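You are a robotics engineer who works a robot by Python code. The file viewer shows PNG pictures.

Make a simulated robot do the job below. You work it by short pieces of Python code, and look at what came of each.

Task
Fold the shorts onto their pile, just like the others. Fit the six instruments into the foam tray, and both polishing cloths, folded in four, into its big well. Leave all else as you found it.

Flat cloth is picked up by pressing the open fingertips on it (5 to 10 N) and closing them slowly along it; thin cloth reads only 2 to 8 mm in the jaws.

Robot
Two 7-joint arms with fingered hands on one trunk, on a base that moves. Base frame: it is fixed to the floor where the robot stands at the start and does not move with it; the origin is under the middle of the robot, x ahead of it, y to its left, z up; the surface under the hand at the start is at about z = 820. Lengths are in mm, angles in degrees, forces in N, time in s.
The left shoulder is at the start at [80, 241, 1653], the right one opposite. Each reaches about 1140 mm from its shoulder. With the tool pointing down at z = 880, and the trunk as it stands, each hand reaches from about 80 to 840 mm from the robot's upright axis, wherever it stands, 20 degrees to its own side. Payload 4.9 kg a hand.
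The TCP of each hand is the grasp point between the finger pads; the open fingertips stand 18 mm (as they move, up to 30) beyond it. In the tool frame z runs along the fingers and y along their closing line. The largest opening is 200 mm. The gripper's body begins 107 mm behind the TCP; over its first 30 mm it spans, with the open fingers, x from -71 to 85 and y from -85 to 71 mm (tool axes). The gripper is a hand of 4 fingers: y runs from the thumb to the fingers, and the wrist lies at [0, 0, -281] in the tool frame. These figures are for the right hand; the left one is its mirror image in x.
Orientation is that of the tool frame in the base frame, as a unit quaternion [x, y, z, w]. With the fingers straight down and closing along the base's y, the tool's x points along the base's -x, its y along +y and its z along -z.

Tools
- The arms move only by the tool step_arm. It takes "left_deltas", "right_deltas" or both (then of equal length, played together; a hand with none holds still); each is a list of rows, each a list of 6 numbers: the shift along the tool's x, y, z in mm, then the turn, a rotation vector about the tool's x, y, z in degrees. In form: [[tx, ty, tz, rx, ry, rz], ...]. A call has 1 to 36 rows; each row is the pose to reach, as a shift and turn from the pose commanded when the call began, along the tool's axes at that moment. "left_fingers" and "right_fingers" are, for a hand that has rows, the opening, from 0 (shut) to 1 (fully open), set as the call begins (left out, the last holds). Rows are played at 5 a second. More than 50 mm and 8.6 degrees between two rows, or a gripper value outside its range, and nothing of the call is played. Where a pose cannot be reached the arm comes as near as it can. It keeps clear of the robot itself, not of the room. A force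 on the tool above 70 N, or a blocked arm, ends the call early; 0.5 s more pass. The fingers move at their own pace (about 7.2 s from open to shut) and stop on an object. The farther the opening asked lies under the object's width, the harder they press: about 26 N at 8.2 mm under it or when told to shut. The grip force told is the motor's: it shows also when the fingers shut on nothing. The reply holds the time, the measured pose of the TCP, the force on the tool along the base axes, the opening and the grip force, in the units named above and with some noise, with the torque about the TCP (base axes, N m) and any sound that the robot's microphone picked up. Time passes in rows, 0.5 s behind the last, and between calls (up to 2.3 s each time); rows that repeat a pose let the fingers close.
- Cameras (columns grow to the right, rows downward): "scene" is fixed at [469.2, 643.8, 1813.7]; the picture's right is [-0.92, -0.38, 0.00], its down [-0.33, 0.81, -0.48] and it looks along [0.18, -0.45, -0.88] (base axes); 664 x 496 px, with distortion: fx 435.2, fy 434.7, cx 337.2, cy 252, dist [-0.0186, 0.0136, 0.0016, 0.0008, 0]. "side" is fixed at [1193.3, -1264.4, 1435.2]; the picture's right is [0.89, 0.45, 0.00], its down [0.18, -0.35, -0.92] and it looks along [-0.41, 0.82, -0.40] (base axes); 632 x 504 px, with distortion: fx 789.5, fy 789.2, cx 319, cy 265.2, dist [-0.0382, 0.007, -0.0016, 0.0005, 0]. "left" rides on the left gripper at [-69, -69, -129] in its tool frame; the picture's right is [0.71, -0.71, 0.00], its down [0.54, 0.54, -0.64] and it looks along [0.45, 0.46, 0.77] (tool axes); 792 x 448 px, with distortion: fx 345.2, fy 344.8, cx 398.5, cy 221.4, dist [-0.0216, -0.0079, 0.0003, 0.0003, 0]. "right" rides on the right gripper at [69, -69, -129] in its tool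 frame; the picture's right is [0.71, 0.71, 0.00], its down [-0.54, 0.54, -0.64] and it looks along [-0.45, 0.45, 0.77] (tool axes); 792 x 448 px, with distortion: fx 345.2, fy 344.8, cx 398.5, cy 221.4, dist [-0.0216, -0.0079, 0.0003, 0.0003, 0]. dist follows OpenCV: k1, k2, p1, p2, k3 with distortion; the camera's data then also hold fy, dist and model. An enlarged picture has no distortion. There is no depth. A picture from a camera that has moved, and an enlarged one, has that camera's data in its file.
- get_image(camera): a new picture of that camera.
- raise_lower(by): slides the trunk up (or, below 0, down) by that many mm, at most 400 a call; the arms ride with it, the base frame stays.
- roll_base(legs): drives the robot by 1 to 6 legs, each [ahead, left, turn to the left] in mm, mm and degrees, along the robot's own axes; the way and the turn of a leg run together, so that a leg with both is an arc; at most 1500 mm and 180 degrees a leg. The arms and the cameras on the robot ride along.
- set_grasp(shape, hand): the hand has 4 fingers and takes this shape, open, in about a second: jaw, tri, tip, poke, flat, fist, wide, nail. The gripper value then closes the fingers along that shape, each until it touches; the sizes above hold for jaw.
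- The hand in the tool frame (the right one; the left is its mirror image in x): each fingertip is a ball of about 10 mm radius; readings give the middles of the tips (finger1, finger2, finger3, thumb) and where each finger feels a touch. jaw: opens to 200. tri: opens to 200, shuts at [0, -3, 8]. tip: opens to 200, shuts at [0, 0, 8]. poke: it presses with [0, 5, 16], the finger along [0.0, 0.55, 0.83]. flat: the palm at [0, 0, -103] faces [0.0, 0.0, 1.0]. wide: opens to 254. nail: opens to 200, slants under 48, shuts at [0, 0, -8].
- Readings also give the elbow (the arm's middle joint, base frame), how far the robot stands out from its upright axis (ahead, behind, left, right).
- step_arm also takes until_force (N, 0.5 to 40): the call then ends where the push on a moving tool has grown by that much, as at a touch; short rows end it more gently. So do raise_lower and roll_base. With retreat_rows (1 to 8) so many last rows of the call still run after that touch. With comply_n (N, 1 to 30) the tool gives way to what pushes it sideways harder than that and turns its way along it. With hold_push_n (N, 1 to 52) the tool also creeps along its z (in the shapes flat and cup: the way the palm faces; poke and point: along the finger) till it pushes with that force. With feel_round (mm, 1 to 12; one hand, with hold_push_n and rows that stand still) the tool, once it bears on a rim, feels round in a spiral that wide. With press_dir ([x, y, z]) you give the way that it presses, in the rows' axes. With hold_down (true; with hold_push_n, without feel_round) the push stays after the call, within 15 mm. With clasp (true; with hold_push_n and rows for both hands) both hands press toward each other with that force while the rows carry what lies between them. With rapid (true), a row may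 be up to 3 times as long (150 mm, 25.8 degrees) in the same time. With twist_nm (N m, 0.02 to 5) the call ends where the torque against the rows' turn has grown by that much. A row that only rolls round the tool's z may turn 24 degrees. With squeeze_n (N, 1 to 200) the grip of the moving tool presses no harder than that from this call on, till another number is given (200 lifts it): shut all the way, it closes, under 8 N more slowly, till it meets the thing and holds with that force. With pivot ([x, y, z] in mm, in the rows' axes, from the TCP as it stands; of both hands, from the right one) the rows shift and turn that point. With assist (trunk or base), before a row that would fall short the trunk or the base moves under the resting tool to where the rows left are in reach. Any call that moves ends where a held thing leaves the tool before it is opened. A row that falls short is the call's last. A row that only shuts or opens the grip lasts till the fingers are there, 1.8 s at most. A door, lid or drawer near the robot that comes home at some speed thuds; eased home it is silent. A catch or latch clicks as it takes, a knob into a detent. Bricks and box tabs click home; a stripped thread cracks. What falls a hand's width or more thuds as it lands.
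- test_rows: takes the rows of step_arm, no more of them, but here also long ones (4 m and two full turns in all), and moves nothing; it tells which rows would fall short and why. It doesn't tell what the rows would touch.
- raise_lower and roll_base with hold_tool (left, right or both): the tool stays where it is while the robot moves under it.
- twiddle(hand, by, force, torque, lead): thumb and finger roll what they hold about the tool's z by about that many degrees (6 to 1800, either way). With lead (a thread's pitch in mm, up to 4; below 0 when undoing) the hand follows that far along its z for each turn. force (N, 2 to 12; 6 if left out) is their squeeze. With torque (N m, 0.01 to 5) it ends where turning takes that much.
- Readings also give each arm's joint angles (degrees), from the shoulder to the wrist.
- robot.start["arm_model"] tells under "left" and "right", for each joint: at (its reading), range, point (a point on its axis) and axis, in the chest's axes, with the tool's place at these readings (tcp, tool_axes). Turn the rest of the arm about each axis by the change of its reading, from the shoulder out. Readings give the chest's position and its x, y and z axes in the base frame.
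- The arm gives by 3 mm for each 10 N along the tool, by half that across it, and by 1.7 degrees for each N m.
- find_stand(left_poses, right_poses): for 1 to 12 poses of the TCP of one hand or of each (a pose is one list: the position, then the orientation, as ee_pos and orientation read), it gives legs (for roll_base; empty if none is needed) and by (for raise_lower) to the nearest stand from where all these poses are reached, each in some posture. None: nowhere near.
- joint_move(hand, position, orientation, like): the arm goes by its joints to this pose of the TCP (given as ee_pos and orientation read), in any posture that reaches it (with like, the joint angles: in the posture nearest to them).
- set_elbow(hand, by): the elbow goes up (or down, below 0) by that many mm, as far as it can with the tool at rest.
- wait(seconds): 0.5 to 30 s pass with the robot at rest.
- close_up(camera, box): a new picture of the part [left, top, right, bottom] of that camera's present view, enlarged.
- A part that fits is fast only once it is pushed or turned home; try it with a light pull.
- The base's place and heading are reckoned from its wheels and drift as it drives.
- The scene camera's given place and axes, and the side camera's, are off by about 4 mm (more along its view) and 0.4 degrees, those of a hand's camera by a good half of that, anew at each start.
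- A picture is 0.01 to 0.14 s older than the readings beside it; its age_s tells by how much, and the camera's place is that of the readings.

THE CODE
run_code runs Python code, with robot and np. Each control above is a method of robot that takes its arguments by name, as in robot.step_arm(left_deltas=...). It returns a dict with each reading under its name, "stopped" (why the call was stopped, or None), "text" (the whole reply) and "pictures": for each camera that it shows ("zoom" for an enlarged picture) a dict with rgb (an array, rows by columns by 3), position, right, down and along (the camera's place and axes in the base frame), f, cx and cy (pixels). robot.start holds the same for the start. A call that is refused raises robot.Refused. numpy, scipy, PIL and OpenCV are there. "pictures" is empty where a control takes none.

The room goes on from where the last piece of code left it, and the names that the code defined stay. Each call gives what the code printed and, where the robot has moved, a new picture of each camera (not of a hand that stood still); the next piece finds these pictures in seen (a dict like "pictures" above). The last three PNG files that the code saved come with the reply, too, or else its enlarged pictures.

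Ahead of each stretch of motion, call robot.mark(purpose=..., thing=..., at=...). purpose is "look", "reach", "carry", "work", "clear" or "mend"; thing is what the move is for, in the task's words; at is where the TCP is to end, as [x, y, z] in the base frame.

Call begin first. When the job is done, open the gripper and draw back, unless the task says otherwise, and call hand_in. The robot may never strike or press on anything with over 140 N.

Request:
begin()

```text
The code runs in /workdir/runs/start0.
t: 0.0
left_ee_pos: [515.1, 439.7, 1058.0]
left_orientation: [0.0, 1.0, 0.0, -0.001]
left_ft_force: [0.0, 0.0, 0.0]
left_wrist_torque: [0.0, 0.0, 0.0]
left_width: 199.9
left_grasp_force: 0.0
left_shape: jaw
left_fingertips: [[-110.3, -0.5, 8.4], [-0.6, 109.8, 8.1], [110.2, -0.3, 8.0], [0.0, -110.0, 8.7]]
left_joint angles: [-42.6, 43.3, 100.6, 109.1, -42.6, -96.7, 22.0]
left_elbow: [329.0, 67.0, 1322.0]
right_ee_pos: [666.2, -123.1, 1047.7]
right_orientation: [0.0, 1.0, 0.001, 0.0]
right_ft_force: [0.0, 0.0, 0.0]
right_wrist_torque: [0.0, 0.0, 0.0]
right_width: 199.9
right_grasp_force: 0.1
right_shape: jaw
right_fingertips: [[109.3, -0.2, 8.2], [-0.5, 109.7, 8.8], [-109.4, 0.3, 7.7], [0.6, -110.4, 7.9]]
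right_joint angles: [35.4, 36.4, -72.6, 88.5, 34.9, -98.8, -50.4]
right_elbow: [328.0, -368.0, 1300.0]
trunk travel left (down, up): [-671.0, 169.0]
robot x, y, heading: [0.5, 1.6, 0.0]
stands out: [790.0, 300.0, 560.0, 460.0]
chest position: [7.0, -0.4, 1652.8]
chest axes: [[1.0, -0.0001, -0.0042], [0.0001, 1.0, 0.0002], [0.0042, -0.0002, 1.0]]
at 0 s; pictures: scene, right, left, side
```

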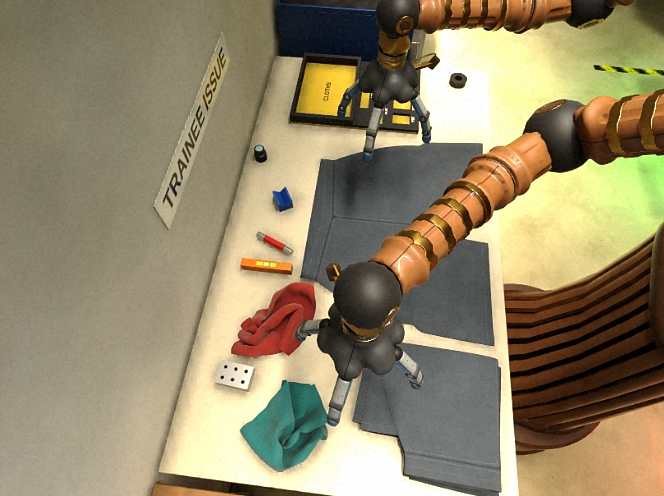

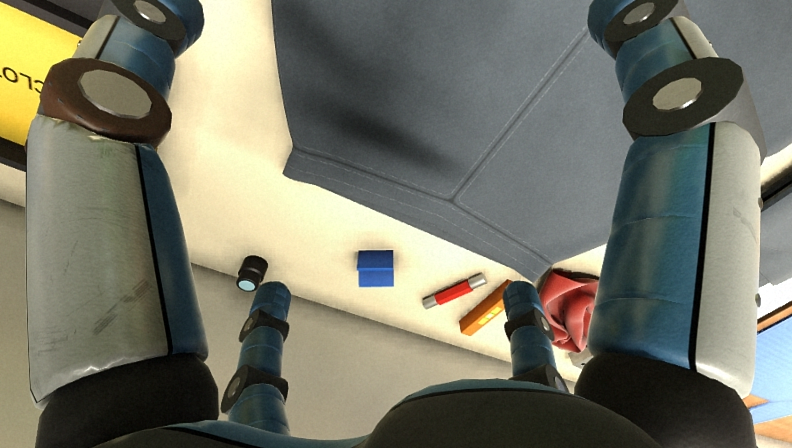

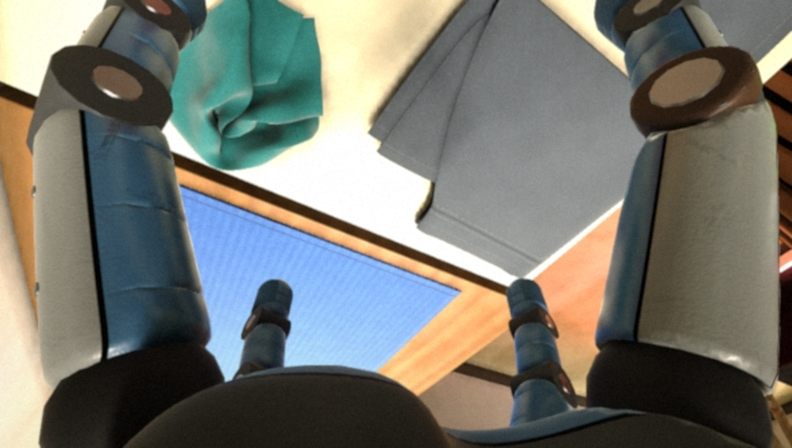

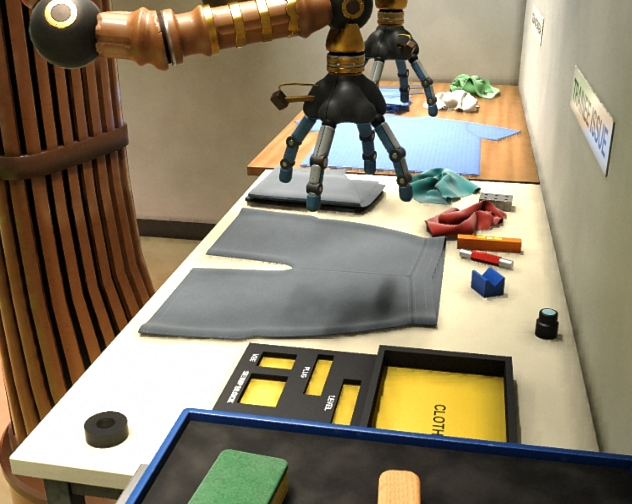

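```python
import numpy as np, cv2
from PIL import Image
print(robot.start.keys())
for k,v in robot.start['pictures'].items():
    print(k,{a:(b if a!='rgb' else b.shape) for a,b in v.items()})
print(robot.start['arm_model'])
r1=robot.close_up(camera='scene',box=[270,30,470,180])
r2=robot.close_up(camera='scene',box=[330,320,520,496])
r3=robot.close_up(camera='side',box=[200,320,540,480])
print(r1['text'])
print({a:(b if a!='rgb' else b.shape) for a,b in r1['pictures']['zoom'].items()})
```

```text
dict_keys(['stopped', 'text', 't', 'left_ee_pos', 'left_orientation', 'left_ft_force', 'left_wrist_torque', 'left_width', 'left_grasp_force', 'left_shape', 'left_fingertips', 'left_joint angles', 'left_elbow', 'right_ee_pos', 'right_orientation', 'right_ft_force', 'right_wrist_torque', 'right_width', 'right_grasp_force', 'right_shape', 'right_fingertips', 'right_joint angles', 'right_elbow', 'trunk travel left (down, up)', 'robot x, y, heading', 'stands out', 'chest position', 'chest axes', 'pictures', 'arm_model'])
scene {'position': array([ 469.2,  643.8, 1813.7]), 'right': array([-0.9241, -0.3821,  0.    ]), 'down': array([-0.3348,  0.8097, -0.4819]), 'along': array([ 0.1841, -0.4454, -0.8762]), 'f': 435.2, 'cx': 337.2, 'cy': 252.0, 'fy': 434.7, 'dist': array([-0.0186,  0.0136,  0.0016,  0.0008,  0.    ]), 'model': 'radial', 'age_s': 0.068, 'rgb': (496, 664, 3)}
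right {'position': array([ 597.9, -192.9, 1177.9]), 'right': array([-7.079e-01,  7.063e-01, -1.000e-04]), 'down': array([0.5414, 0.5427, 0.6422]), 'along': array([ 0.4537,  0.4546, -0.7665]), 'f': 345.2, 'cx': 398.5, 'cy': 221.4, 'fy': 344.8, 'dist': array([-0.0216, -0.0079,  0.0003,  0.0003,  0.    ]), 'model': 'radial', 'age_s': 0.045, 'rgb': (448, 792, 3)}
left {'position': array([ 583.7,  369.9, 1187.1]), 'right': array([-0.7064, -0.7079,  0.0016]), 'down': array([-0.5412,  0.5415,  0.6434]), 'along': array([-0.4563,  0.4536, -0.7655]), 'f': 345.2, 'cx': 398.5, 'cy': 221.4, 'fy': 344.8, 'dist': array([-0.0216, -0.0079,  0.0003,  0.0003,  0.    ]), 'model': 'radial', 'age_s': 0.053, 'rgb': (448, 792, 3)}
side {'position': array([ 1193.3, -1264.4,  1435.2]), 'right': array([0.8939, 0.4482, 0.    ]), 'down': array([ 0.1771, -0.3533, -0.9186]), 'along': array([-0.4117,  0.8212, -0.3952]), 'f': 789.5, 'cx': 319.0, 'cy': 265.2, 'fy': 789.2, 'dist': array([-0.0382,  0.007 , -0.0016,  0.0005,  0.    ]), 'model': 'radial', 'age_s': 0.098, 'rgb': (504, 632, 3)}
{'left': {'at': [-42.65, 43.26, 100.58, 109.07, -42.58, -96.74, 22.0], 'range': [[-107.0, 107.0], [-66.0, 124.0], [-147.0, 147.0], [2.0, 147.0], [-164.0, 164.0], [-115.0, 115.0], [-172.0, 172.0]], 'point': [[72.5, 241.4, 110.7], [73.0, 241.3, 0.4], [141.0, 179.0, -97.0], [323.3, 67.3, -329.4], [399.9, 181.8, -343.6], [504.1, 440.2, -309.8], [504.6, 440.2, -379.8]], 'axis': [[-0.0042, 0.0002, 1.0], [-0.6775, -0.7355, -0.0027], [-0.5071, 0.4644, 0.726], [0.6481, -0.3498, 0.6765], [-0.3713, -0.9207, -0.1203], [0.9271, -0.3747, 0.0065], [-0.0071, -0.0003, 1.0]], 'slides': [False, False, False, False, False, False, False], 'tcp': [506.1, 440.3, -590.5], 'tool_axes': [[-1.0, 0.0001, -0.0071], [0.0001, 1.0, 0.0003], [0.0071, 0.0003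, -1.0]]}, 'right': {'at': [35.36, 36.43, -72.64, 88.5, 34.91, -98.79, -50.37], 'range': [[-107.0, 107.0], [-66.0, 124.0], [-147.0, 147.0], [2.0, 147.0], [-164.0, 164.0], [-115.0, 115.0], [-172.0, 172.0]], 'point': [[72.5, -240.5, 110.8], [73.0, -240.6, 0.5], [138.4, -286.7, -107.1], [322.0, -367.9, -350.9], [441.8, -299.5, -363.3], [655.1, -122.6, -318.6], [655.6, -122.6, -388.6]], 'axis': [[0.0042, -0.0002, -1.0], [-0.5787, -0.8155, -0.0023], [0.4877, -0.3439, -0.8024], [0.4511, -0.6877, 0.5689], [0.7599, 0.6302, 0.1591], [0.6377, -0.7702, 0.0047], [0.0079, 0.0004, -1.0]], 'slides': [False, False, False, False, False, False, False], 'tcp': [657.3, -122.5, -599.3], 'tool_axes': [[-1.0, 0.0001, -0.0079], [0.0001, 1.0, 0.0004], [0.0079, 0.0004, -1.0]]}}
3.28 times; it has an f, cx and cy of its own
{'position': array([ 469.2,  643.8, 1813.7]), 'right': array([-0.9241, -0.3821,  0.    ]), 'down': array([-0.3348,  0.8097, -0.4819]), 'along': array([ 0.1841, -0.4454, -0.8762]), 'f': 1428.6, 'cx': 223.9, 'cy': 734.8, 'age_s': 0.068, 'rgb': (498, 664, 3)}
at 0 s; pictures: 002_zoom.png, 003_zoom.png, 004_zoom.png
```

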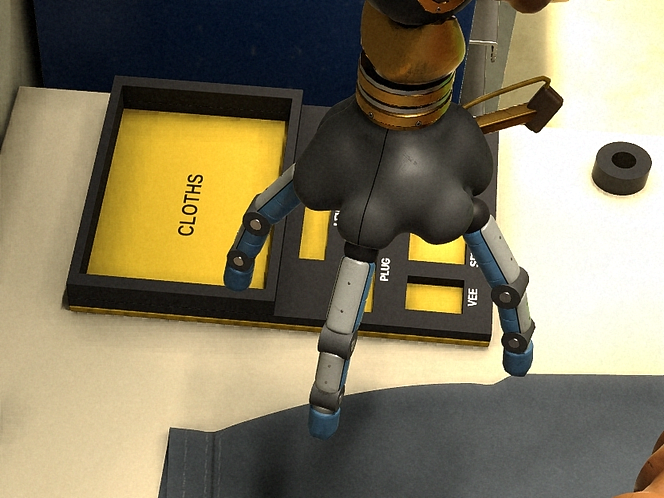

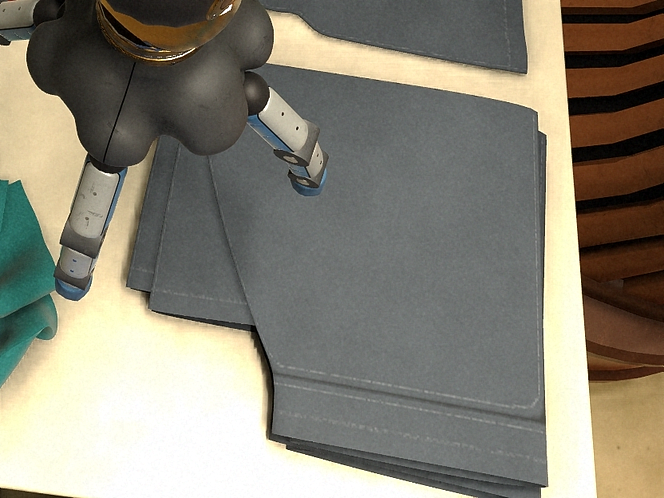

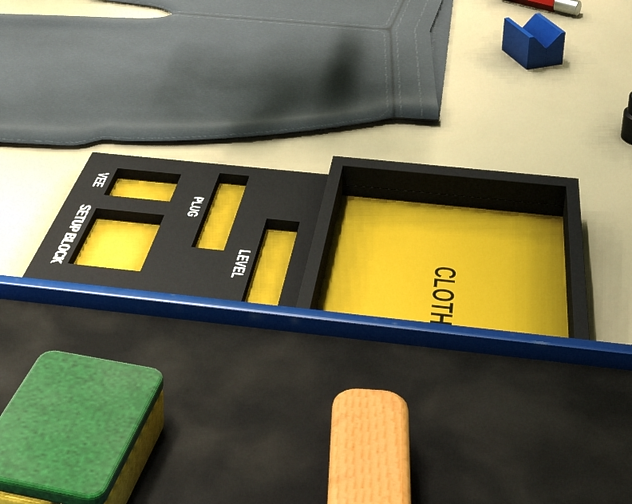

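```python
from scipy.spatial.transform import Rotation as Rot
import os
def proj(c,P):
    P=np.asarray(P,float); d=P-c['position']
    z=d@c['along']; x=d@c['right']/z; y=d@c['down']/z
    if 'dist' in c and c.get('dist') is not None:
        k1,k2,p1,p2,k3=c['dist']; r2=x*x+y*y
        g=1+k1*r2+k2*r2*r2+k3*r2**3
        x,y=x*g+2*p1*x*y+p2*(r2+2*x*x), y*g+p1*(r2+2*y*y)+2*p2*x*y
    return np.stack([c['f']*x+c['cx'],c.get('fy',c['f'])*y+c['cy']],-1)
def ray(c,uv):
    uv=np.asarray(uv,float)
    x=(uv[...,0]-c['cx'])/c['f']; y=(uv[...,1]-c['cy'])/c.get('fy',c['f'])
    if 'dist' in c and c.get('dist') is not None:
        k1,k2,p1,p2,k3=c['dist']; x0,y0=x.copy(),y.copy()
        for i in range(15):
            r2=x*x+y*y; g=1+k1*r2+k2*r2*r2+k3*r2**3
            x=(x0-(2*p1*x*y+p2*(r2+2*x*x)))/g; y=(y0-(p1*(r2+2*y*y)+2*p2*x*y))/g
    return x[...,None]*c['right']+y[...,None]*c['down']+c['along']
def onz(c,uv,z):
    d=ray(c,uv); t=(z-c['position'][2])/d[...,2]
    return c['position']+d*t[...,None]
def tri(obs):
    A=np.zeros((3,3));b=np.zeros(3);L=[]
    for c,uv in obs:
        d=ray(c,np.array(uv,float)); d/=np.linalg.norm(d)
        M=np.eye(3)-np.outer(d,d); A+=M; b+=M@c['position']; L.append((M,c['position']))
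    P=np.linalg.solve(A,b)
    return P,[round(float(np.linalg.norm(M@(P-o))),1) for M,o in L]
def ortho(c,xr,yr,z,s=1.0,grid=50,name=None,marks=None):
    # picture: up = +x, left = +y
    xs=np.arange(xr[1],xr[0],-1/s); ys=np.arange(yr[1],yr[0],-1/s)
    X,Y=np.meshgrid(xs,ys,indexing='ij')
    P=np.stack([X,Y,np.full_like(X,z)],-1)
    uv=proj(c,P).astype(np.float32)
    d=P-c['position']; zz=d@c['along']
    bad=(zz<=0)|(np.hypot(d@c['right'],d@c['down'])>1.6*zz)
    uv[bad]=-10
    im=cv2.remap(np.ascontiguousarray(c['rgb']),uv[...,0],uv[...,1],cv2.INTER_CUBIC)
    if grid:
        ov=im.copy()
        for x in np.arange(np.ceil(xr[0]/grid)*grid,xr[1],grid):
            r=int(round((xr[1]-x)*s)); cv2.line(ov,(0,r),(im.shape[1],r),(255,0,255),1)
        for y in np.arange(np.ceil(yr[0]/grid)*grid,yr[1],grid):
            q=int(round((yr[1]-y)*s)); cv2.line(ov,(q,0),(q,im.shape[0]),(255,0,255),1)
        im=cv2.addWeighted(ov,0.3,im,0.7,0)
        for x in np.arange(np.ceil(xr[0]/grid)*grid,xr[1],grid):
            r=int(round((xr[1]-x)*s)); cv2.putText(im,str(int(x)),(2,r-2),0,0.38,(255,0,255),1,cv2.LINE_AA)
        for y in np.arange(np.ceil(yr[0]/grid)*grid,yr[1],grid):
            q=int(round((yr[1]-y)*s)); cv2.putText(im,str(int(y)),(q+2,11),0,0.38,(255,0,255),1,cv2.LINE_AA)
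    if marks is not None:
        for m in marks:
            cv2.drawMarker(im,(int(round((yr[1]-m[1])*s)),int(round((xr[1]-m[0])*s))),(0,255,0),cv2.MARKER_CROSS,10,1)
    if name: Image.fromarray(im).save(name)
    return im
def zoom(cam,box):
    return robot.close_up(camera=cam,box=[int(round(b)) for b in box])['pictures']['zoom']
def save(im,name,s=1):
    if isinstance(im,dict): im=im['rgb']
    if s!=1: im=cv2.resize(im,None,fx=s,fy=s,interpolation=cv2.INTER_CUBIC)
    Image.fromarray(im).save(name)
S0=robot.start['pictures']
ortho(S0['scene'],(200,1050),(-750,800),820,0.9,100,'a.png')
ortho(S0['side'],(200,1050),(-750,800),820,0.9,100,'b.png')
ortho(S0['right'],(400,1050),(-550,400),820,1.3,50,'c.png')
```

```text
at 0 s; pictures: a.png, b.png, c.png
```

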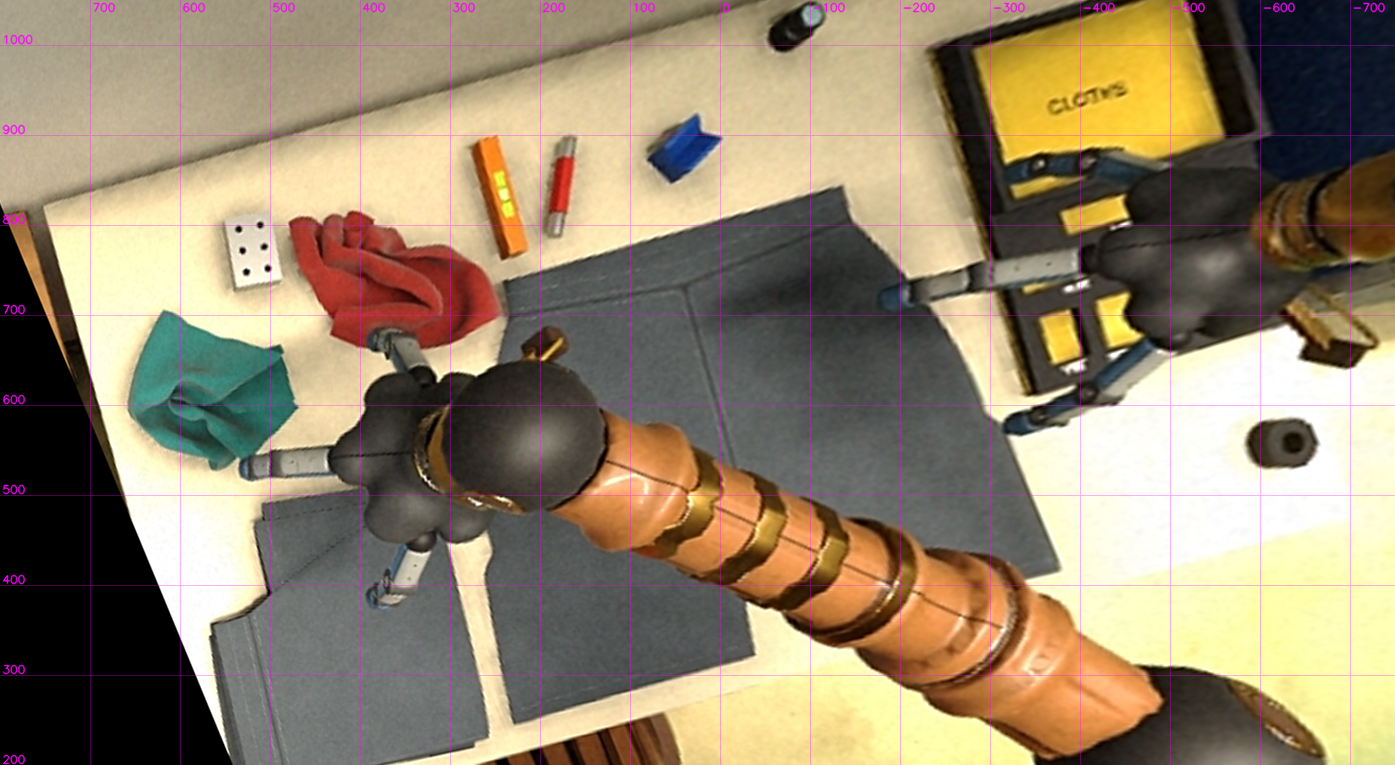

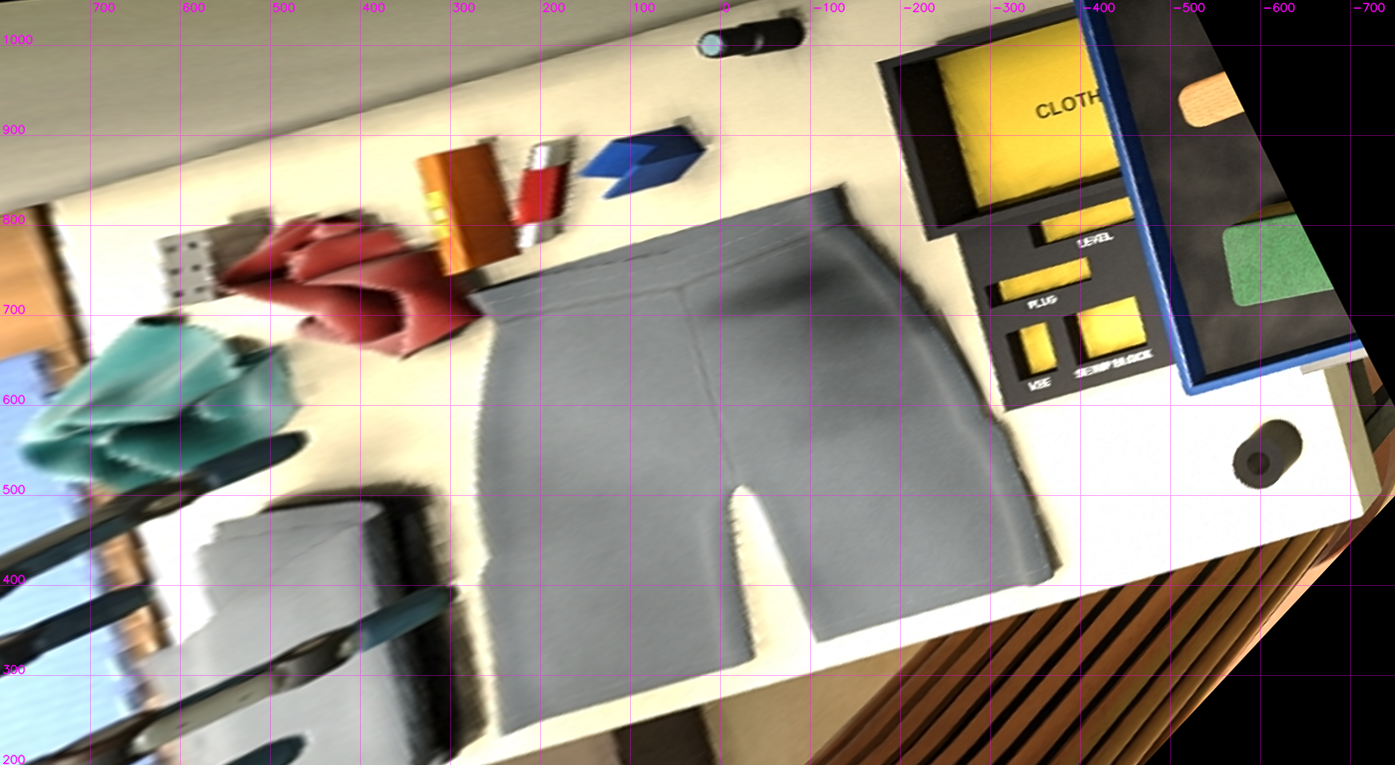

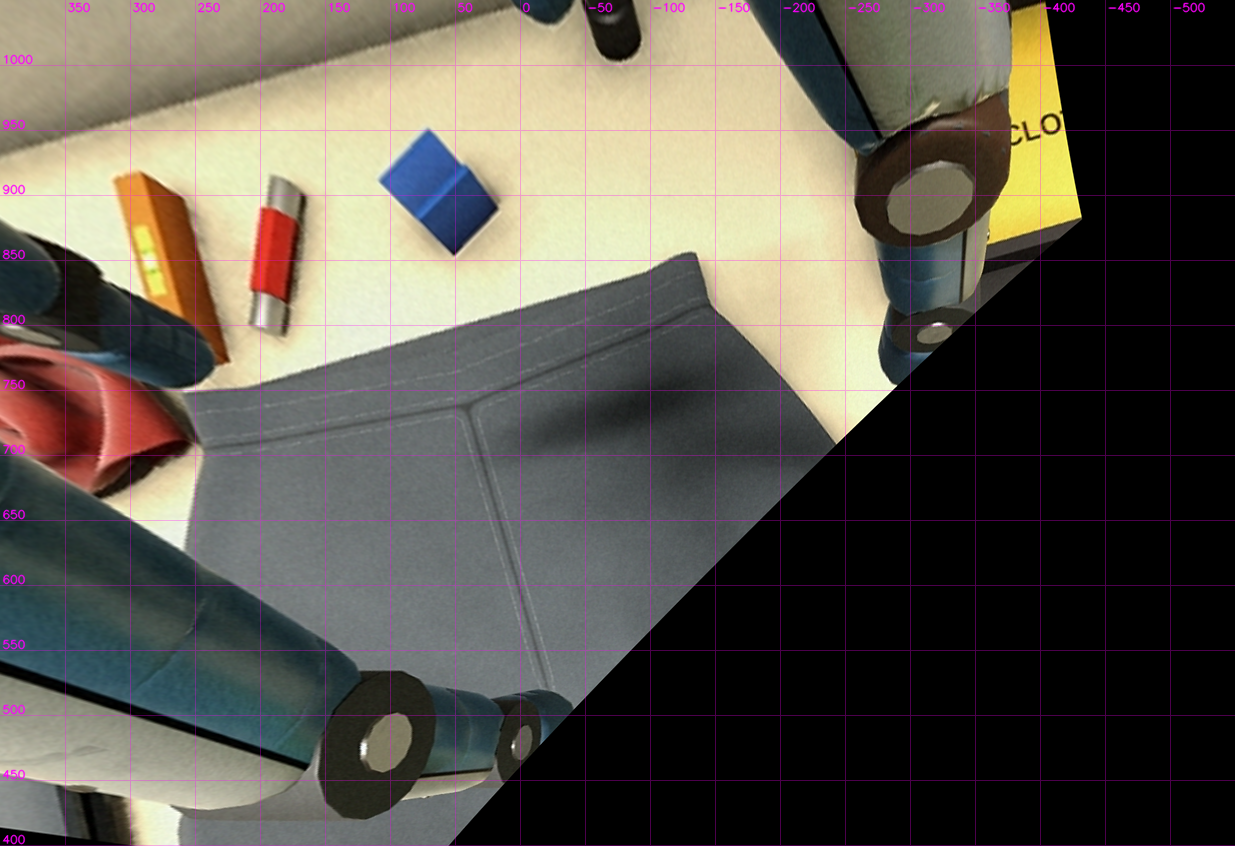

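```python
TH=np.radians(16.0)
U=np.array([np.cos(TH),np.sin(TH),0]); V=np.array([-np.sin(TH),np.cos(TH),0])
def T2B(u,v,z): return u*U+v*V+np.array([0,0,z])
def B2T(P): P=np.asarray(P,float); return np.stack([P@U,P@V,P[...,2]],-1)
def camT(c):
    d=dict(c)
    for k in ['position','right','down','along']: d[k]=B2T(c[k])
    return d
def hires(cam,ur,vr,z,s=2,grid=50,name=None,marks=None,tile=150):
    c0=camT(robot.get_image(camera=cam)['pictures'][cam])
    H,W=c0['rgb'].shape[:2]
    base=ortho(c0,ur,vr,z,s,0)
    pts=np.array([[a,b,z] for a in np.linspace(*ur,8) for b in np.linspace(*vr,8)])
    uv=proj(c0,pts); lo=np.clip(uv.min(0),0,[W,H]); hi=np.clip(uv.max(0),0,[W,H])
    tw=tile; th=tile*H/W
    nx=int(np.ceil((hi[0]-lo[0])/(tw*0.9))); ny=int(np.ceil((hi[1]-lo[1])/(th*0.9)))
    for i in range(nx):
        for j in range(ny):
            l=min(lo[0]+i*tw*0.9,W-tw); t=min(lo[1]+j*th*0.9,H-th)
            zc=camT(zoom(cam,[l,t,l+tw,t+th]))
            im=ortho(zc,ur,vr,z,s,0)
            zc['rgb']=np.full_like(zc['rgb'],255); zc['rgb'][:4]=0; zc['rgb'][-4:]=0; zc['rgb'][:,:4]=0; zc['rgb'][:,-4:]=0
            m=ortho(zc,ur,vr,z,s,0)[...,0]>250
            base[m]=im[m]
    return addgrid(base,ur,vr,s,grid,name,marks)
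def addgrid(im,xr,yr,s,grid,name=None,marks=None):
    if grid:
        ov=im.copy()
        for x in np.arange(np.ceil(xr[0]/grid)*grid,xr[1],grid):
            r=int(round((xr[1]-x)*s)); cv2.line(ov,(0,r),(im.shape[1],r),(255,0,255),1)
        for y in np.arange(np.ceil(yr[0]/grid)*grid,yr[1],grid):
            q=int(round((yr[1]-y)*s)); cv2.line(ov,(q,0),(q,im.shape[0]),(255,0,255),1)
        im=cv2.addWeighted(ov,0.25,im,0.75,0)
        for x in np.arange(np.ceil(xr[0]/grid)*grid,xr[1],grid):
            r=int(round((xr[1]-x)*s)); cv2.putText(im,str(int(x)),(2,r-2),0,0.38,(255,0,255),1,cv2.LINE_AA)
        for y in np.arange(np.ceil(yr[0]/grid)*grid,yr[1],grid):
            q=int(round((yr[1]-y)*s)); cv2.putText(im,str(int(y)),(q+2,11),0,0.38,(255,0,255),1,cv2.LINE_AA)
    if marks is not None:
        for m in marks:
            cv2.drawMarker(im,(int(round((yr[1]-m[1])*s)),int(round((xr[1]-m[0])*s))),(0,255,0),cv2.MARKER_CROSS,10,1)
    if name: Image.fromarray(im).save(name)
    return im
hires('scene',(230,1030),(-900,560),820,1.0,50,'a.png',tile=200)
hires('scene',(230,600),(130,560),845,2.4,50,'b.png',tile=120)
z=zoom('side',[230,150,410,240]); save(z,'c.png',1.5)
```

```text
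at 0 s; pictures: a.png, b.png, c.png
```

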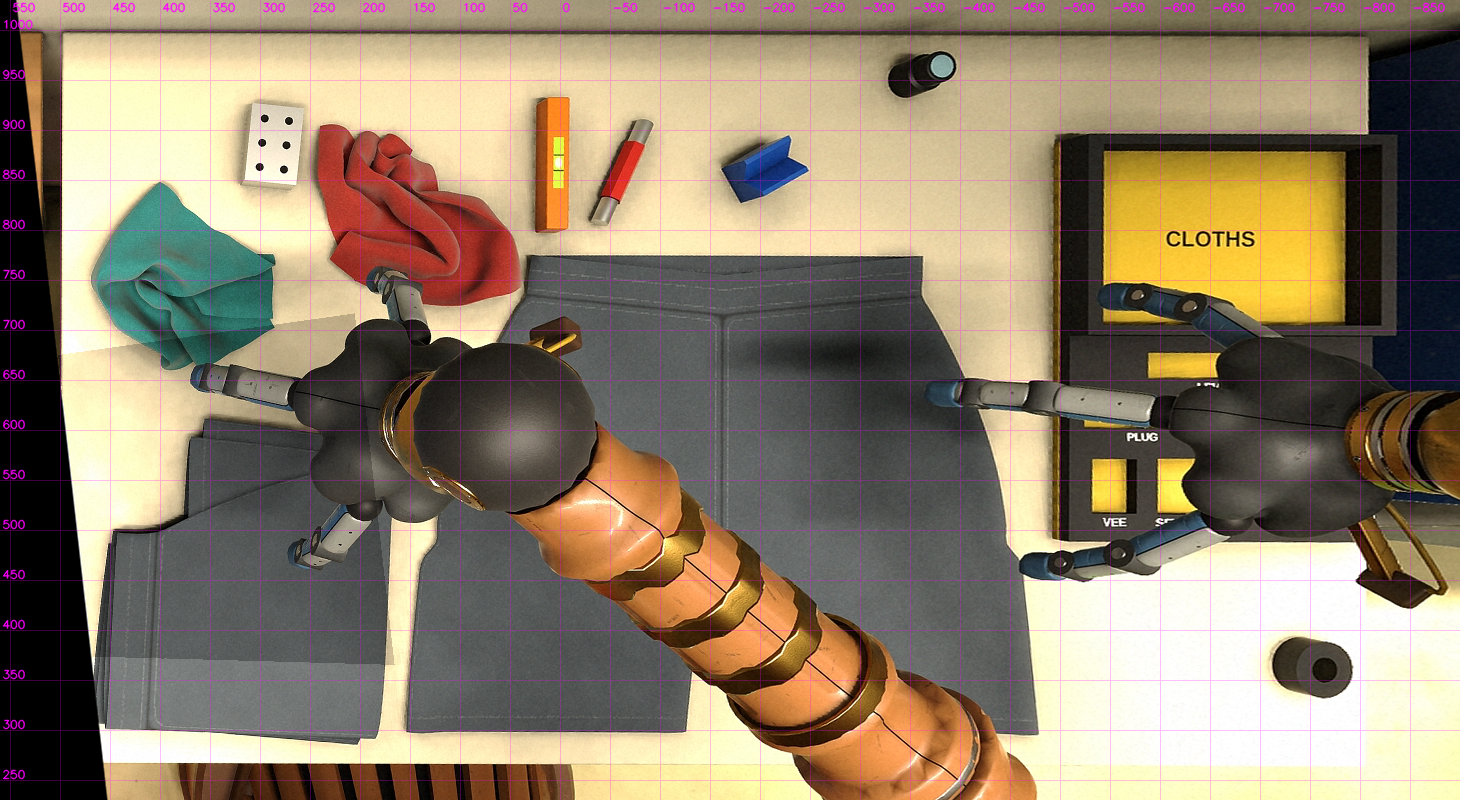

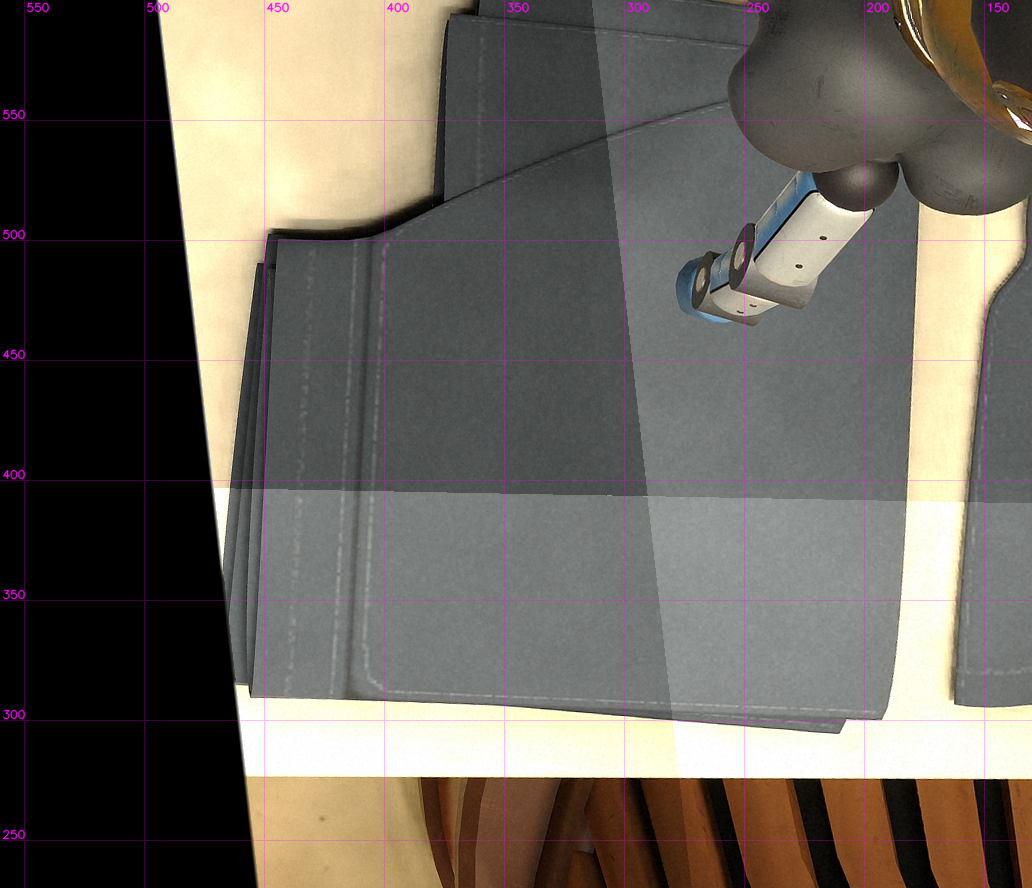

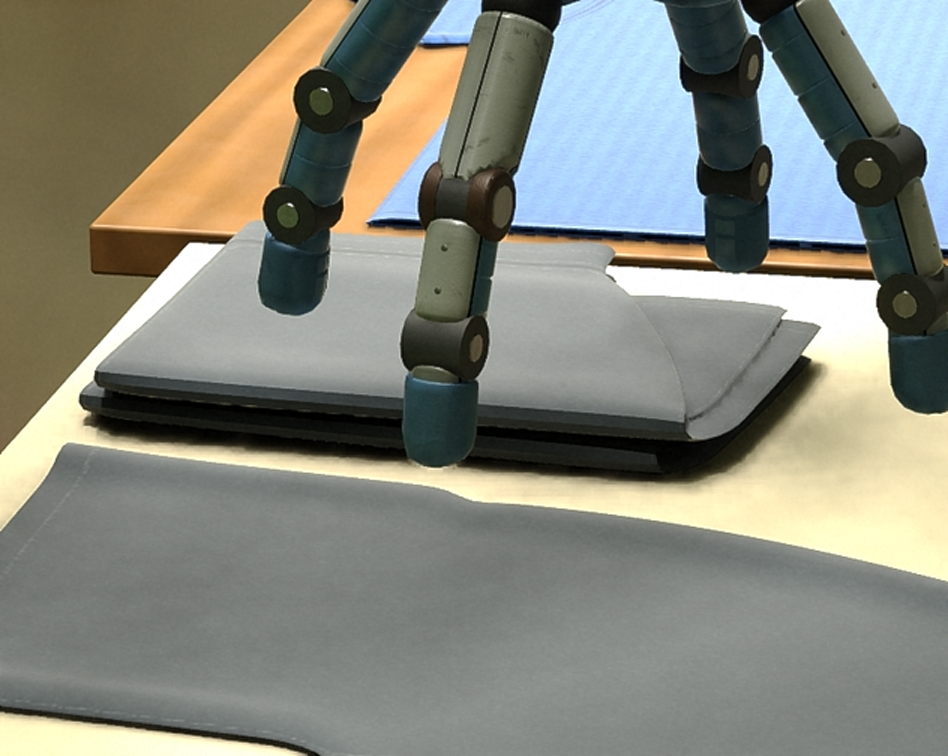

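```python
z=zoom('left',[340,0,660,290]); save(z,'a.png',1.6)
hires('scene',(620,1000),(-100,500),830,2.4,50,'b.png',tile=112)
z=zoom('side',[390,150,590,350]); save(z,'c.png',1.8)
cs=camT(S0['side'])
for uv in [(125,150),(133,200),(143,250),(152,290)]:
    d=ray(cs,np.array(uv,float)); o=cs['position']
    t=-(o[:2]@d[:2])/(d[:2]@d[:2]); print(uv,(o+t*d).round(),np.linalg.norm((o+t*d)[:2]))
```

```text
(125, 150) [ 70.  32. 985.] 77.35185924390063
(133, 200) [ 77.  35. 870.] 84.15000302373349
(143, 250) [ 87.  39. 747.] 95.70318747827505
(152, 290) [ 98.  43. 644.] 107.6438335943098
at 0 s; pictures: a.png, b.png, c.png
```

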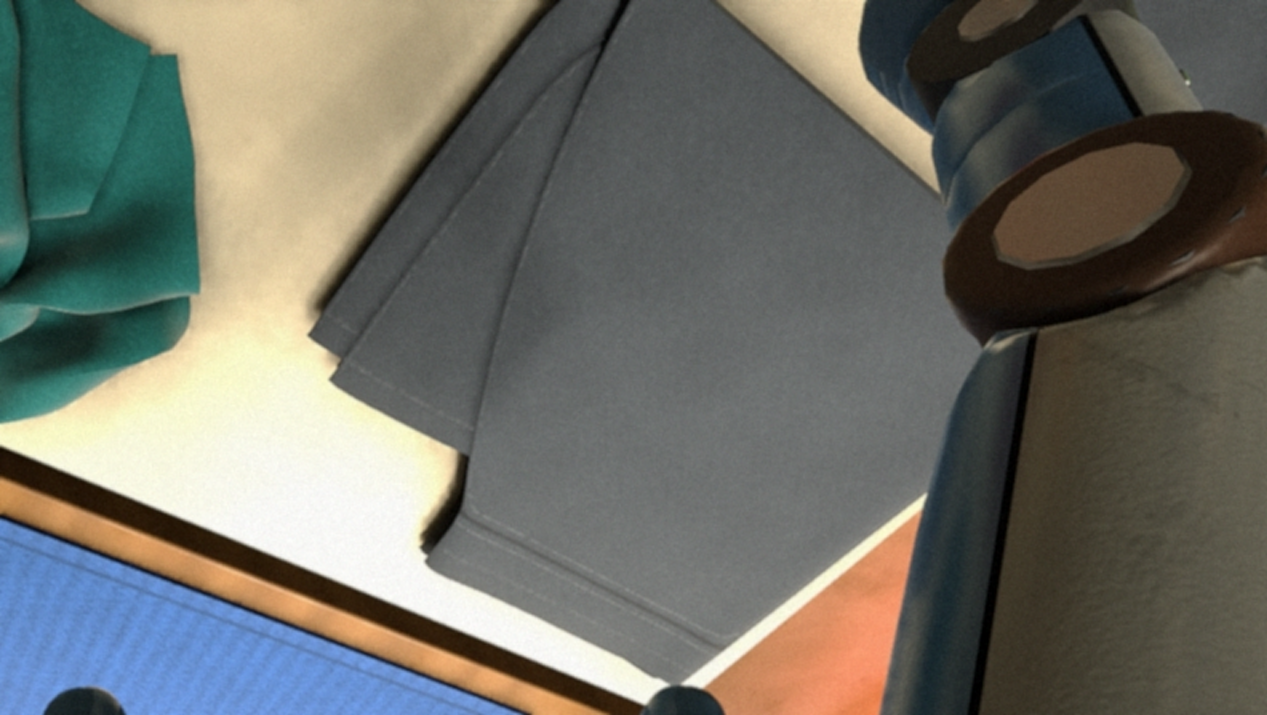

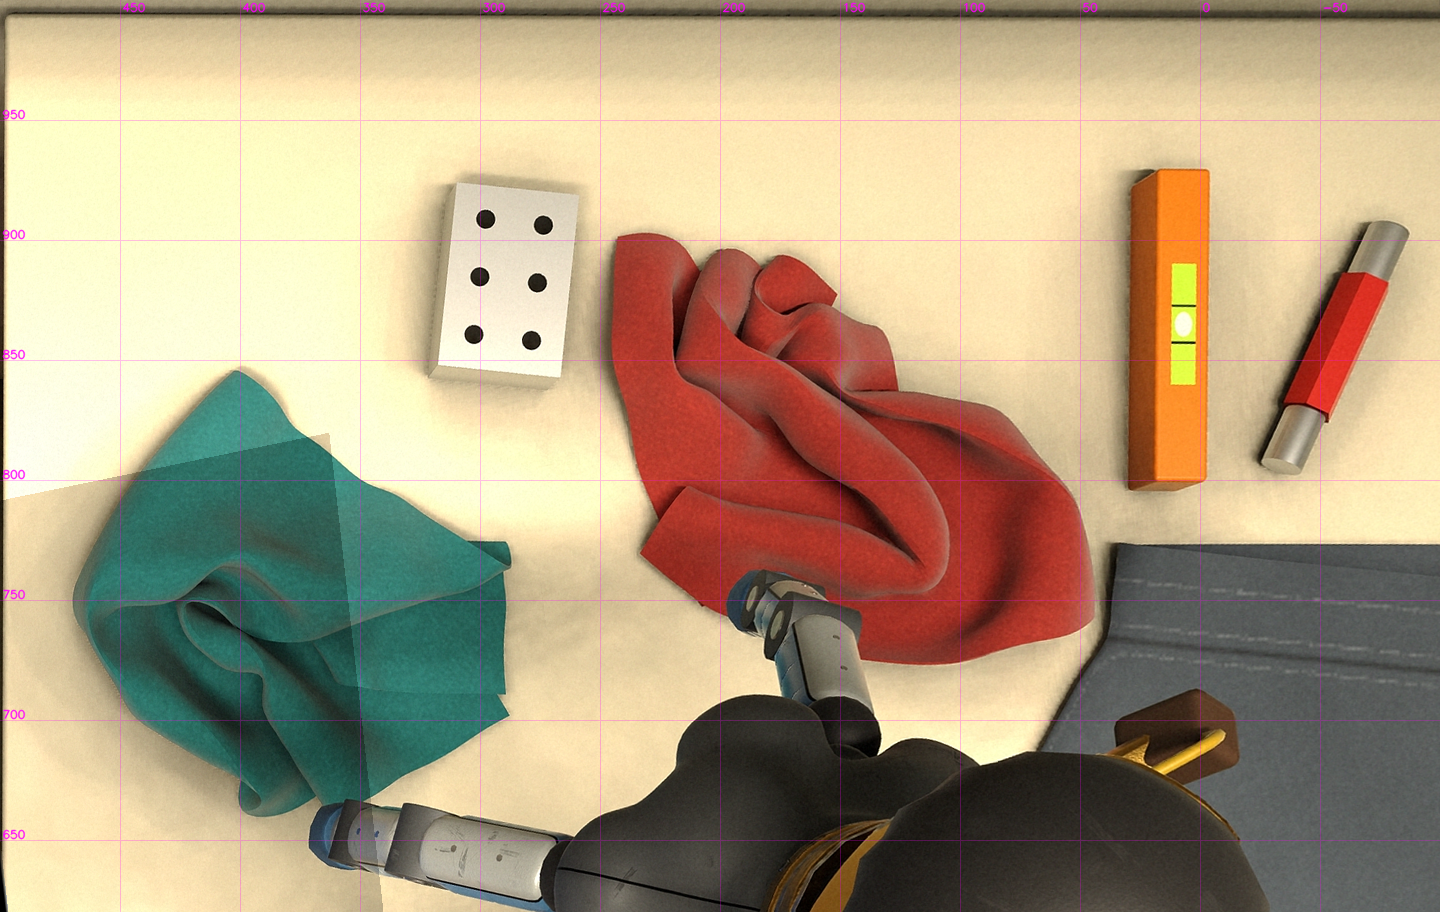

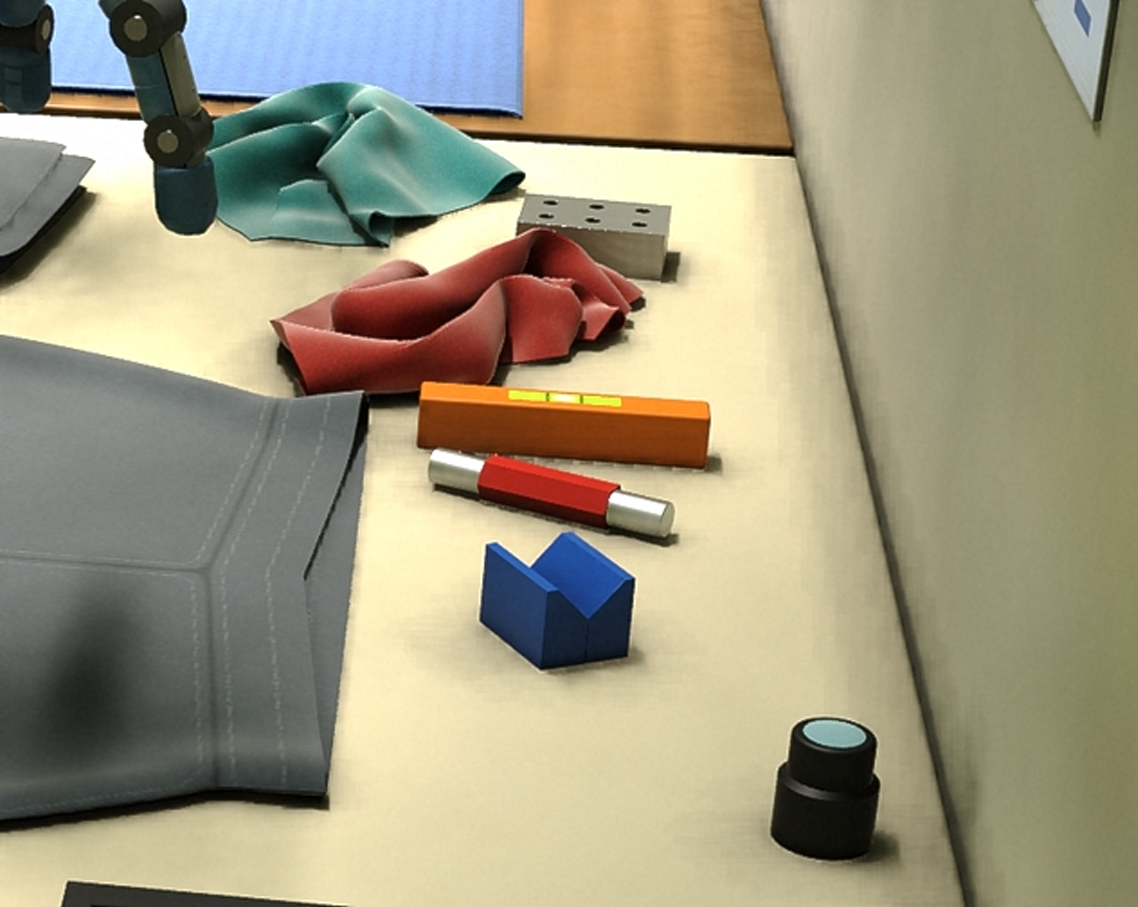

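```python
from scipy.optimize import least_squares
AM=robot.start['arm_model']
def rodr(a,th):
    K=np.array([[0,-a[2],a[1]],[a[2],0,-a[0]],[-a[1],a[0],0]]); return np.eye(3)+np.sin(th)*K+(1-np.cos(th))*K@K
_M={h:dict(at=np.array(m['at']),rg=np.array(m['range']),p=np.array(m['point']),a=np.array(m['axis'])/np.linalg.norm(m['axis'],axis=1)[:,None],tcp=np.array(m['tcp']),R=np.array(m['tool_axes']).T) for h,m in AM.items()}
def fk(h,q):
    m=_M[h]; R=np.eye(3); t=np.zeros(3); pts=[]; ax=[]
    for i in range(7):
        pts.append(R@m['p'][i]+t); ax.append(R@m['a'][i])
        Ri=rodr(m['a'][i],np.radians(q[i]-m['at'][i]))
        t=t+R@(m['p'][i]-Ri@m['p'][i]); R=R@Ri
    return R@m['tcp']+t,R@m['R'],np.array(pts),np.array(ax)
def Rdown(psi,tilt=0,tdir=0):
    # psi: yaw of the tool's y from +v (table frame). tilt: fingers lean toward the direction tdir (deg from +u)
    R=Rot.from_euler('z',psi,degrees=True).as_matrix()@np.diag([-1.,1,-1])
    if tilt:
        a=np.radians(tdir); ax=np.array([np.sin(a),-np.cos(a),0])
        R=Rot.from_rotvec(ax*np.radians(tilt)).as_matrix()@R
    return R
def ik(h,P,R,q0,stand,it=60,elb=None):
    # stand=(u,v,heading rel. table,chest z)
    Rs=Rot.from_euler('z',stand[2],degrees=True).as_matrix(); o=np.array([stand[0],stand[1],stand[3]])+Rs@np.array([7,0,0])
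    p=Rs.T@(np.asarray(P,float)-o); Rr=Rs.T@R; q=np.array(q0,float); rg=_M[h]['rg']
    for k in range(it):
        t,Rt,pts,ax=fk(h,q)
        e=np.r_[p-t,300*Rot.from_matrix(Rr@Rt.T).as_rotvec()]
        J=np.r_[np.cross(ax,t-pts).T,300*ax.T]
        Ji=J.T@np.linalg.inv(J@J.T+400*np.eye(6))
        mid=rg.mean(1); hw=(rg[:,1]-rg[:,0])/2; g=-((q-mid)/hw)**5*0.25
        if elb is not None:
            Je=np.zeros((3,7)); Je[:,:3]=np.cross(ax[:3],pts[3]-pts[:3]).T; g=g+Je.T@np.array(elb)*2e-4
        dq=Ji@e+(np.eye(7)-Ji@J)@g*(k<it-8)
        dq*=min(1,0.3/(np.abs(dq).max()+1e-9))
        q=np.clip(q+np.degrees(dq),rg[:,0]+2,rg[:,1]-2)
    t,Rt,pts,ax=fk(h,q)
    err=np.linalg.norm(np.r_[p-t,300*Rot.from_matrix(Rr@Rt.T).as_rotvec()])
    W=(np.r_[pts[[1,3,5]],[t]]@Rs.T)+o
    return q,err,W
def segd(a,b,c,d):
    s=np.linspace(0,1,12)[:,None]; A=a+(b-a)*s; B=c+(d-c)*s
    return np.linalg.norm(A[:,None]-B[None],axis=2).min()
def armd(W1,W2): return min(segd(W1[i],W1[i+1],W2[j],W2[j+1]) for i in range(3) for j in range(3))
def sim(stand,Lp,Rp,verbose=False):
    ql=_M['left']['at'].copy(); qr=_M['right']['at'].copy(); out=[]
    for (pl,Rl),(pr,Rr) in zip(Lp,Rp):
        ql,el,Wl=ik('left',pl,Rl,ql,stand); qr,er,Wr=ik('right',pr,Rr,qr,stand)
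        out.append((max(el,er),armd(Wl,Wr)))
        if verbose: print(ql.round(),round(el),Wl[1].round(),'|',qr.round(),round(er),Wr[1].round(),round(out[-1][1]))
    out=np.array(out); return out[:,0].max().round(),out[:,1].min().round()
hem=[([330,120,840],Rdown(0)),([330,-163,1080],Rdown(0)),([330,-446,850],Rdown(0))]
wst=[([740,0,840],Rdown(0)),([740,-163,980],Rdown(0)),([740,-326,850],Rdown(0))]
for st in [(0,0,-16,1450),(0,0,-16,1350),(50,0,-30,1450),(0,100,-30,1350),(50,100,-40,1450),(0,-160,0,1450)]:
    print('L waist',st,sim(st,wst,hem))
for st in [(0,-160,0,1450),(0,-300,0,1450),(0,-300,20,1450),(50,-350,30,1450),(50,-400,40,1450),(100,-400,45,1550)]:
    print('L hem',st,sim(st,hem,wst))
sim((0,0,-16,1400),wst,hem,True)
sim((50,-350,30,1450),hem,wst,True)
```

```text
L waist (0, 0, -16, 1450) (np.float64(0.0), np.float64(18.0))
L waist (0, 0, -16, 1350) (np.float64(10.0), np.float64(23.0))
L waist (50, 0, -30, 1450) (np.float64(0.0), np.float64(15.0))
L waist (0, 100, -30, 1350) (np.float64(0.0), np.float64(12.0))
L waist (50, 100, -40, 1450) (np.float64(61.0), np.float64(13.0))
L waist (0, -160, 0, 1450) (np.float64(0.0), np.float64(46.0))
L hem (0, -160, 0, 1450) (np.float64(0.0), np.float64(93.0))
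L hem (0, -300, 0, 1450) (np.float64(1787.0), np.float64(50.0))
L hem (0, -300, 20, 1450) (np.float64(4.0), np.float64(77.0))
L hem (50, -350, 30, 1450) (np.float64(42.0), np.float64(72.0))
L hem (50, -400, 40, 1450) (np.float64(57.0), np.float64(71.0))
L hem (100, -400, 45, 1550) (np.float64(157.0), np.float64(56.0))
[-48.  65.  98.  85. -66. -80.  65.] 0 [ 357. -134. 1206.] | [  -6.   63. -108.  109.   59.  -83.   16.] 0 [ 406. -282. 1190.] 39
[-54.  79.  95.  79. -80. -83.  81.] 0 [ 330. -190. 1315.] | [ 35.  93. -99. 145.  85. -83.   5.] 7 [ 325. -574. 1418.] 27
[-43.  68.  81.  34. -69. -77. 114.] 0 [ 392. -127. 1238.] | [  78.   76. -124.  127.   57.  -74.  -48.] 0 [  18. -683. 1269.] 318
[-63.  62. 121. 118. -51. -79.  -6.] 0 [ 342. -282. 1224.] | [ 14.  55. -76.  58.  53. -82. -18.] 0 [ 586. -376. 1202.] 200
[-102.  102.  112.  144.  -79.  -68.   19.] 0 [ 171. -509. 1524.] | [  42.   75. -100.   95.   74.  -82.   -4.] 0 [ 670. -566. 1331.] 90
[-105.   98.  145.  108.  -78.  -34.   57.] 42 [ 137. -527. 1479.] | [  63.   62. -108.   99.   59.  -79.  -17.] 0 [ 587. -699. 1230.] 72
at 0 s; pictures: none, as the robot has not moved
```

```python
def sols(h,P,R,stand):
    out=[]; sg=1 if h=='left' else -1
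    seeds=[_M[h]['at'], np.array([-35.4*sg,36.4,72.6*sg,88.5,-34.9*sg,-98.8,0]), np.array([10*sg,50,90*sg,90,-50*sg,-80,0])]
    for q0 in seeds:
        for elb in [None,(0,sg*1,0),(0,sg*3,1),(0,-sg*1,0),(0,0,2),(0,0,-2)]:
            q,e,W=ik(h,P,R,q0,stand,it=40,elb=elb)
            if e<3: out.append((q,W))
    return out
def best(stand,Lp,Rp,verbose=False):
    res=[]
    for (pl,Rl),(pr,Rr) in zip(Lp,Rp):
        A=sols('left',pl,Rl,stand); B=sols('right',pr,Rr,stand)
        if not A or not B: res.append(-1); continue
        d,a,b=max(((armd(a[1],b[1]),a,b) for a in A[::2] for b in B[::2]),key=lambda x:x[0])
        res.append(round(d))
        if verbose: print(a[0].round(),a[1][1].round(),'|',b[0].round(),b[1][1].round(),round(d))
    return res
for st in [(0,0,-16,1400),(0,0,-30,1450),(0,50,-30,1450),(0,-160,0,1550),(0,-50,-10,1500)]:
    print('L waist',st,best(st,wst,hem))
for st in [(0,-160,0,1550),(0,-160,0,1450),(0,-300,10,1450),(0,-350,30,1450)]:
    print('L hem',st,best(st,hem,wst))
best((0,0,-16,1400),wst,hem,True); best((0,-160,0,1450),hem,wst,True)
```

```text
L waist (0, 0, -16, 1400) [209, -1, 321]
L waist (0, 0, -30, 1450) [303, 104, 285]
L waist (0, 50, -30, 1450) [292, 91, 325]
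L waist (0, -160, 0, 1550) [211, 80, -1]
L waist (0, -50, -10, 1500) [264, 84, -1]
L hem (0, -160, 0, 1550) [-1, 116, 212]
L hem (0, -160, 0, 1450) [132, 183, 124]
L hem (0, -300, 10, 1450) [-1, -1, 98]
L hem (0, -350, 30, 1450) [421, 188, 62]
[-40.  85. 122.  85. -88. -58.  60.] [ 419. -140. 1343.] | [  -4.   55. -103.  109.   53.  -91.   11.] [ 374. -292. 1140.] 209
[-42.  64.  68.  34. -58. -80. 116.] [ 393. -118. 1221.] | [  79.   74. -123.  127.   57.  -76.  -49.] [  10. -678. 1255.] 321
[-67.  66. 139. 134. -38. -78.   6.] [ 264. -271. 1242.] | [-11.  68. -98.  38.  82. -68. -37.] [ 477. -279. 1279.] 132
[-95. 119. 125. 142. -83. -47.  50.] [  76. -322. 1648.] | [ 18.  71. -91.  77.  72. -85. -31.] [ 496. -495. 1310.] 183
[-105.   82.  124.   90.  -80.  -56.   99.] [   0. -352. 1365.] | [  28.   79. -119.   74.   86.  -59.  -40.] [ 482. -571. 1344.] 124
at 0 s; pictures: none, as the robot has not moved
```

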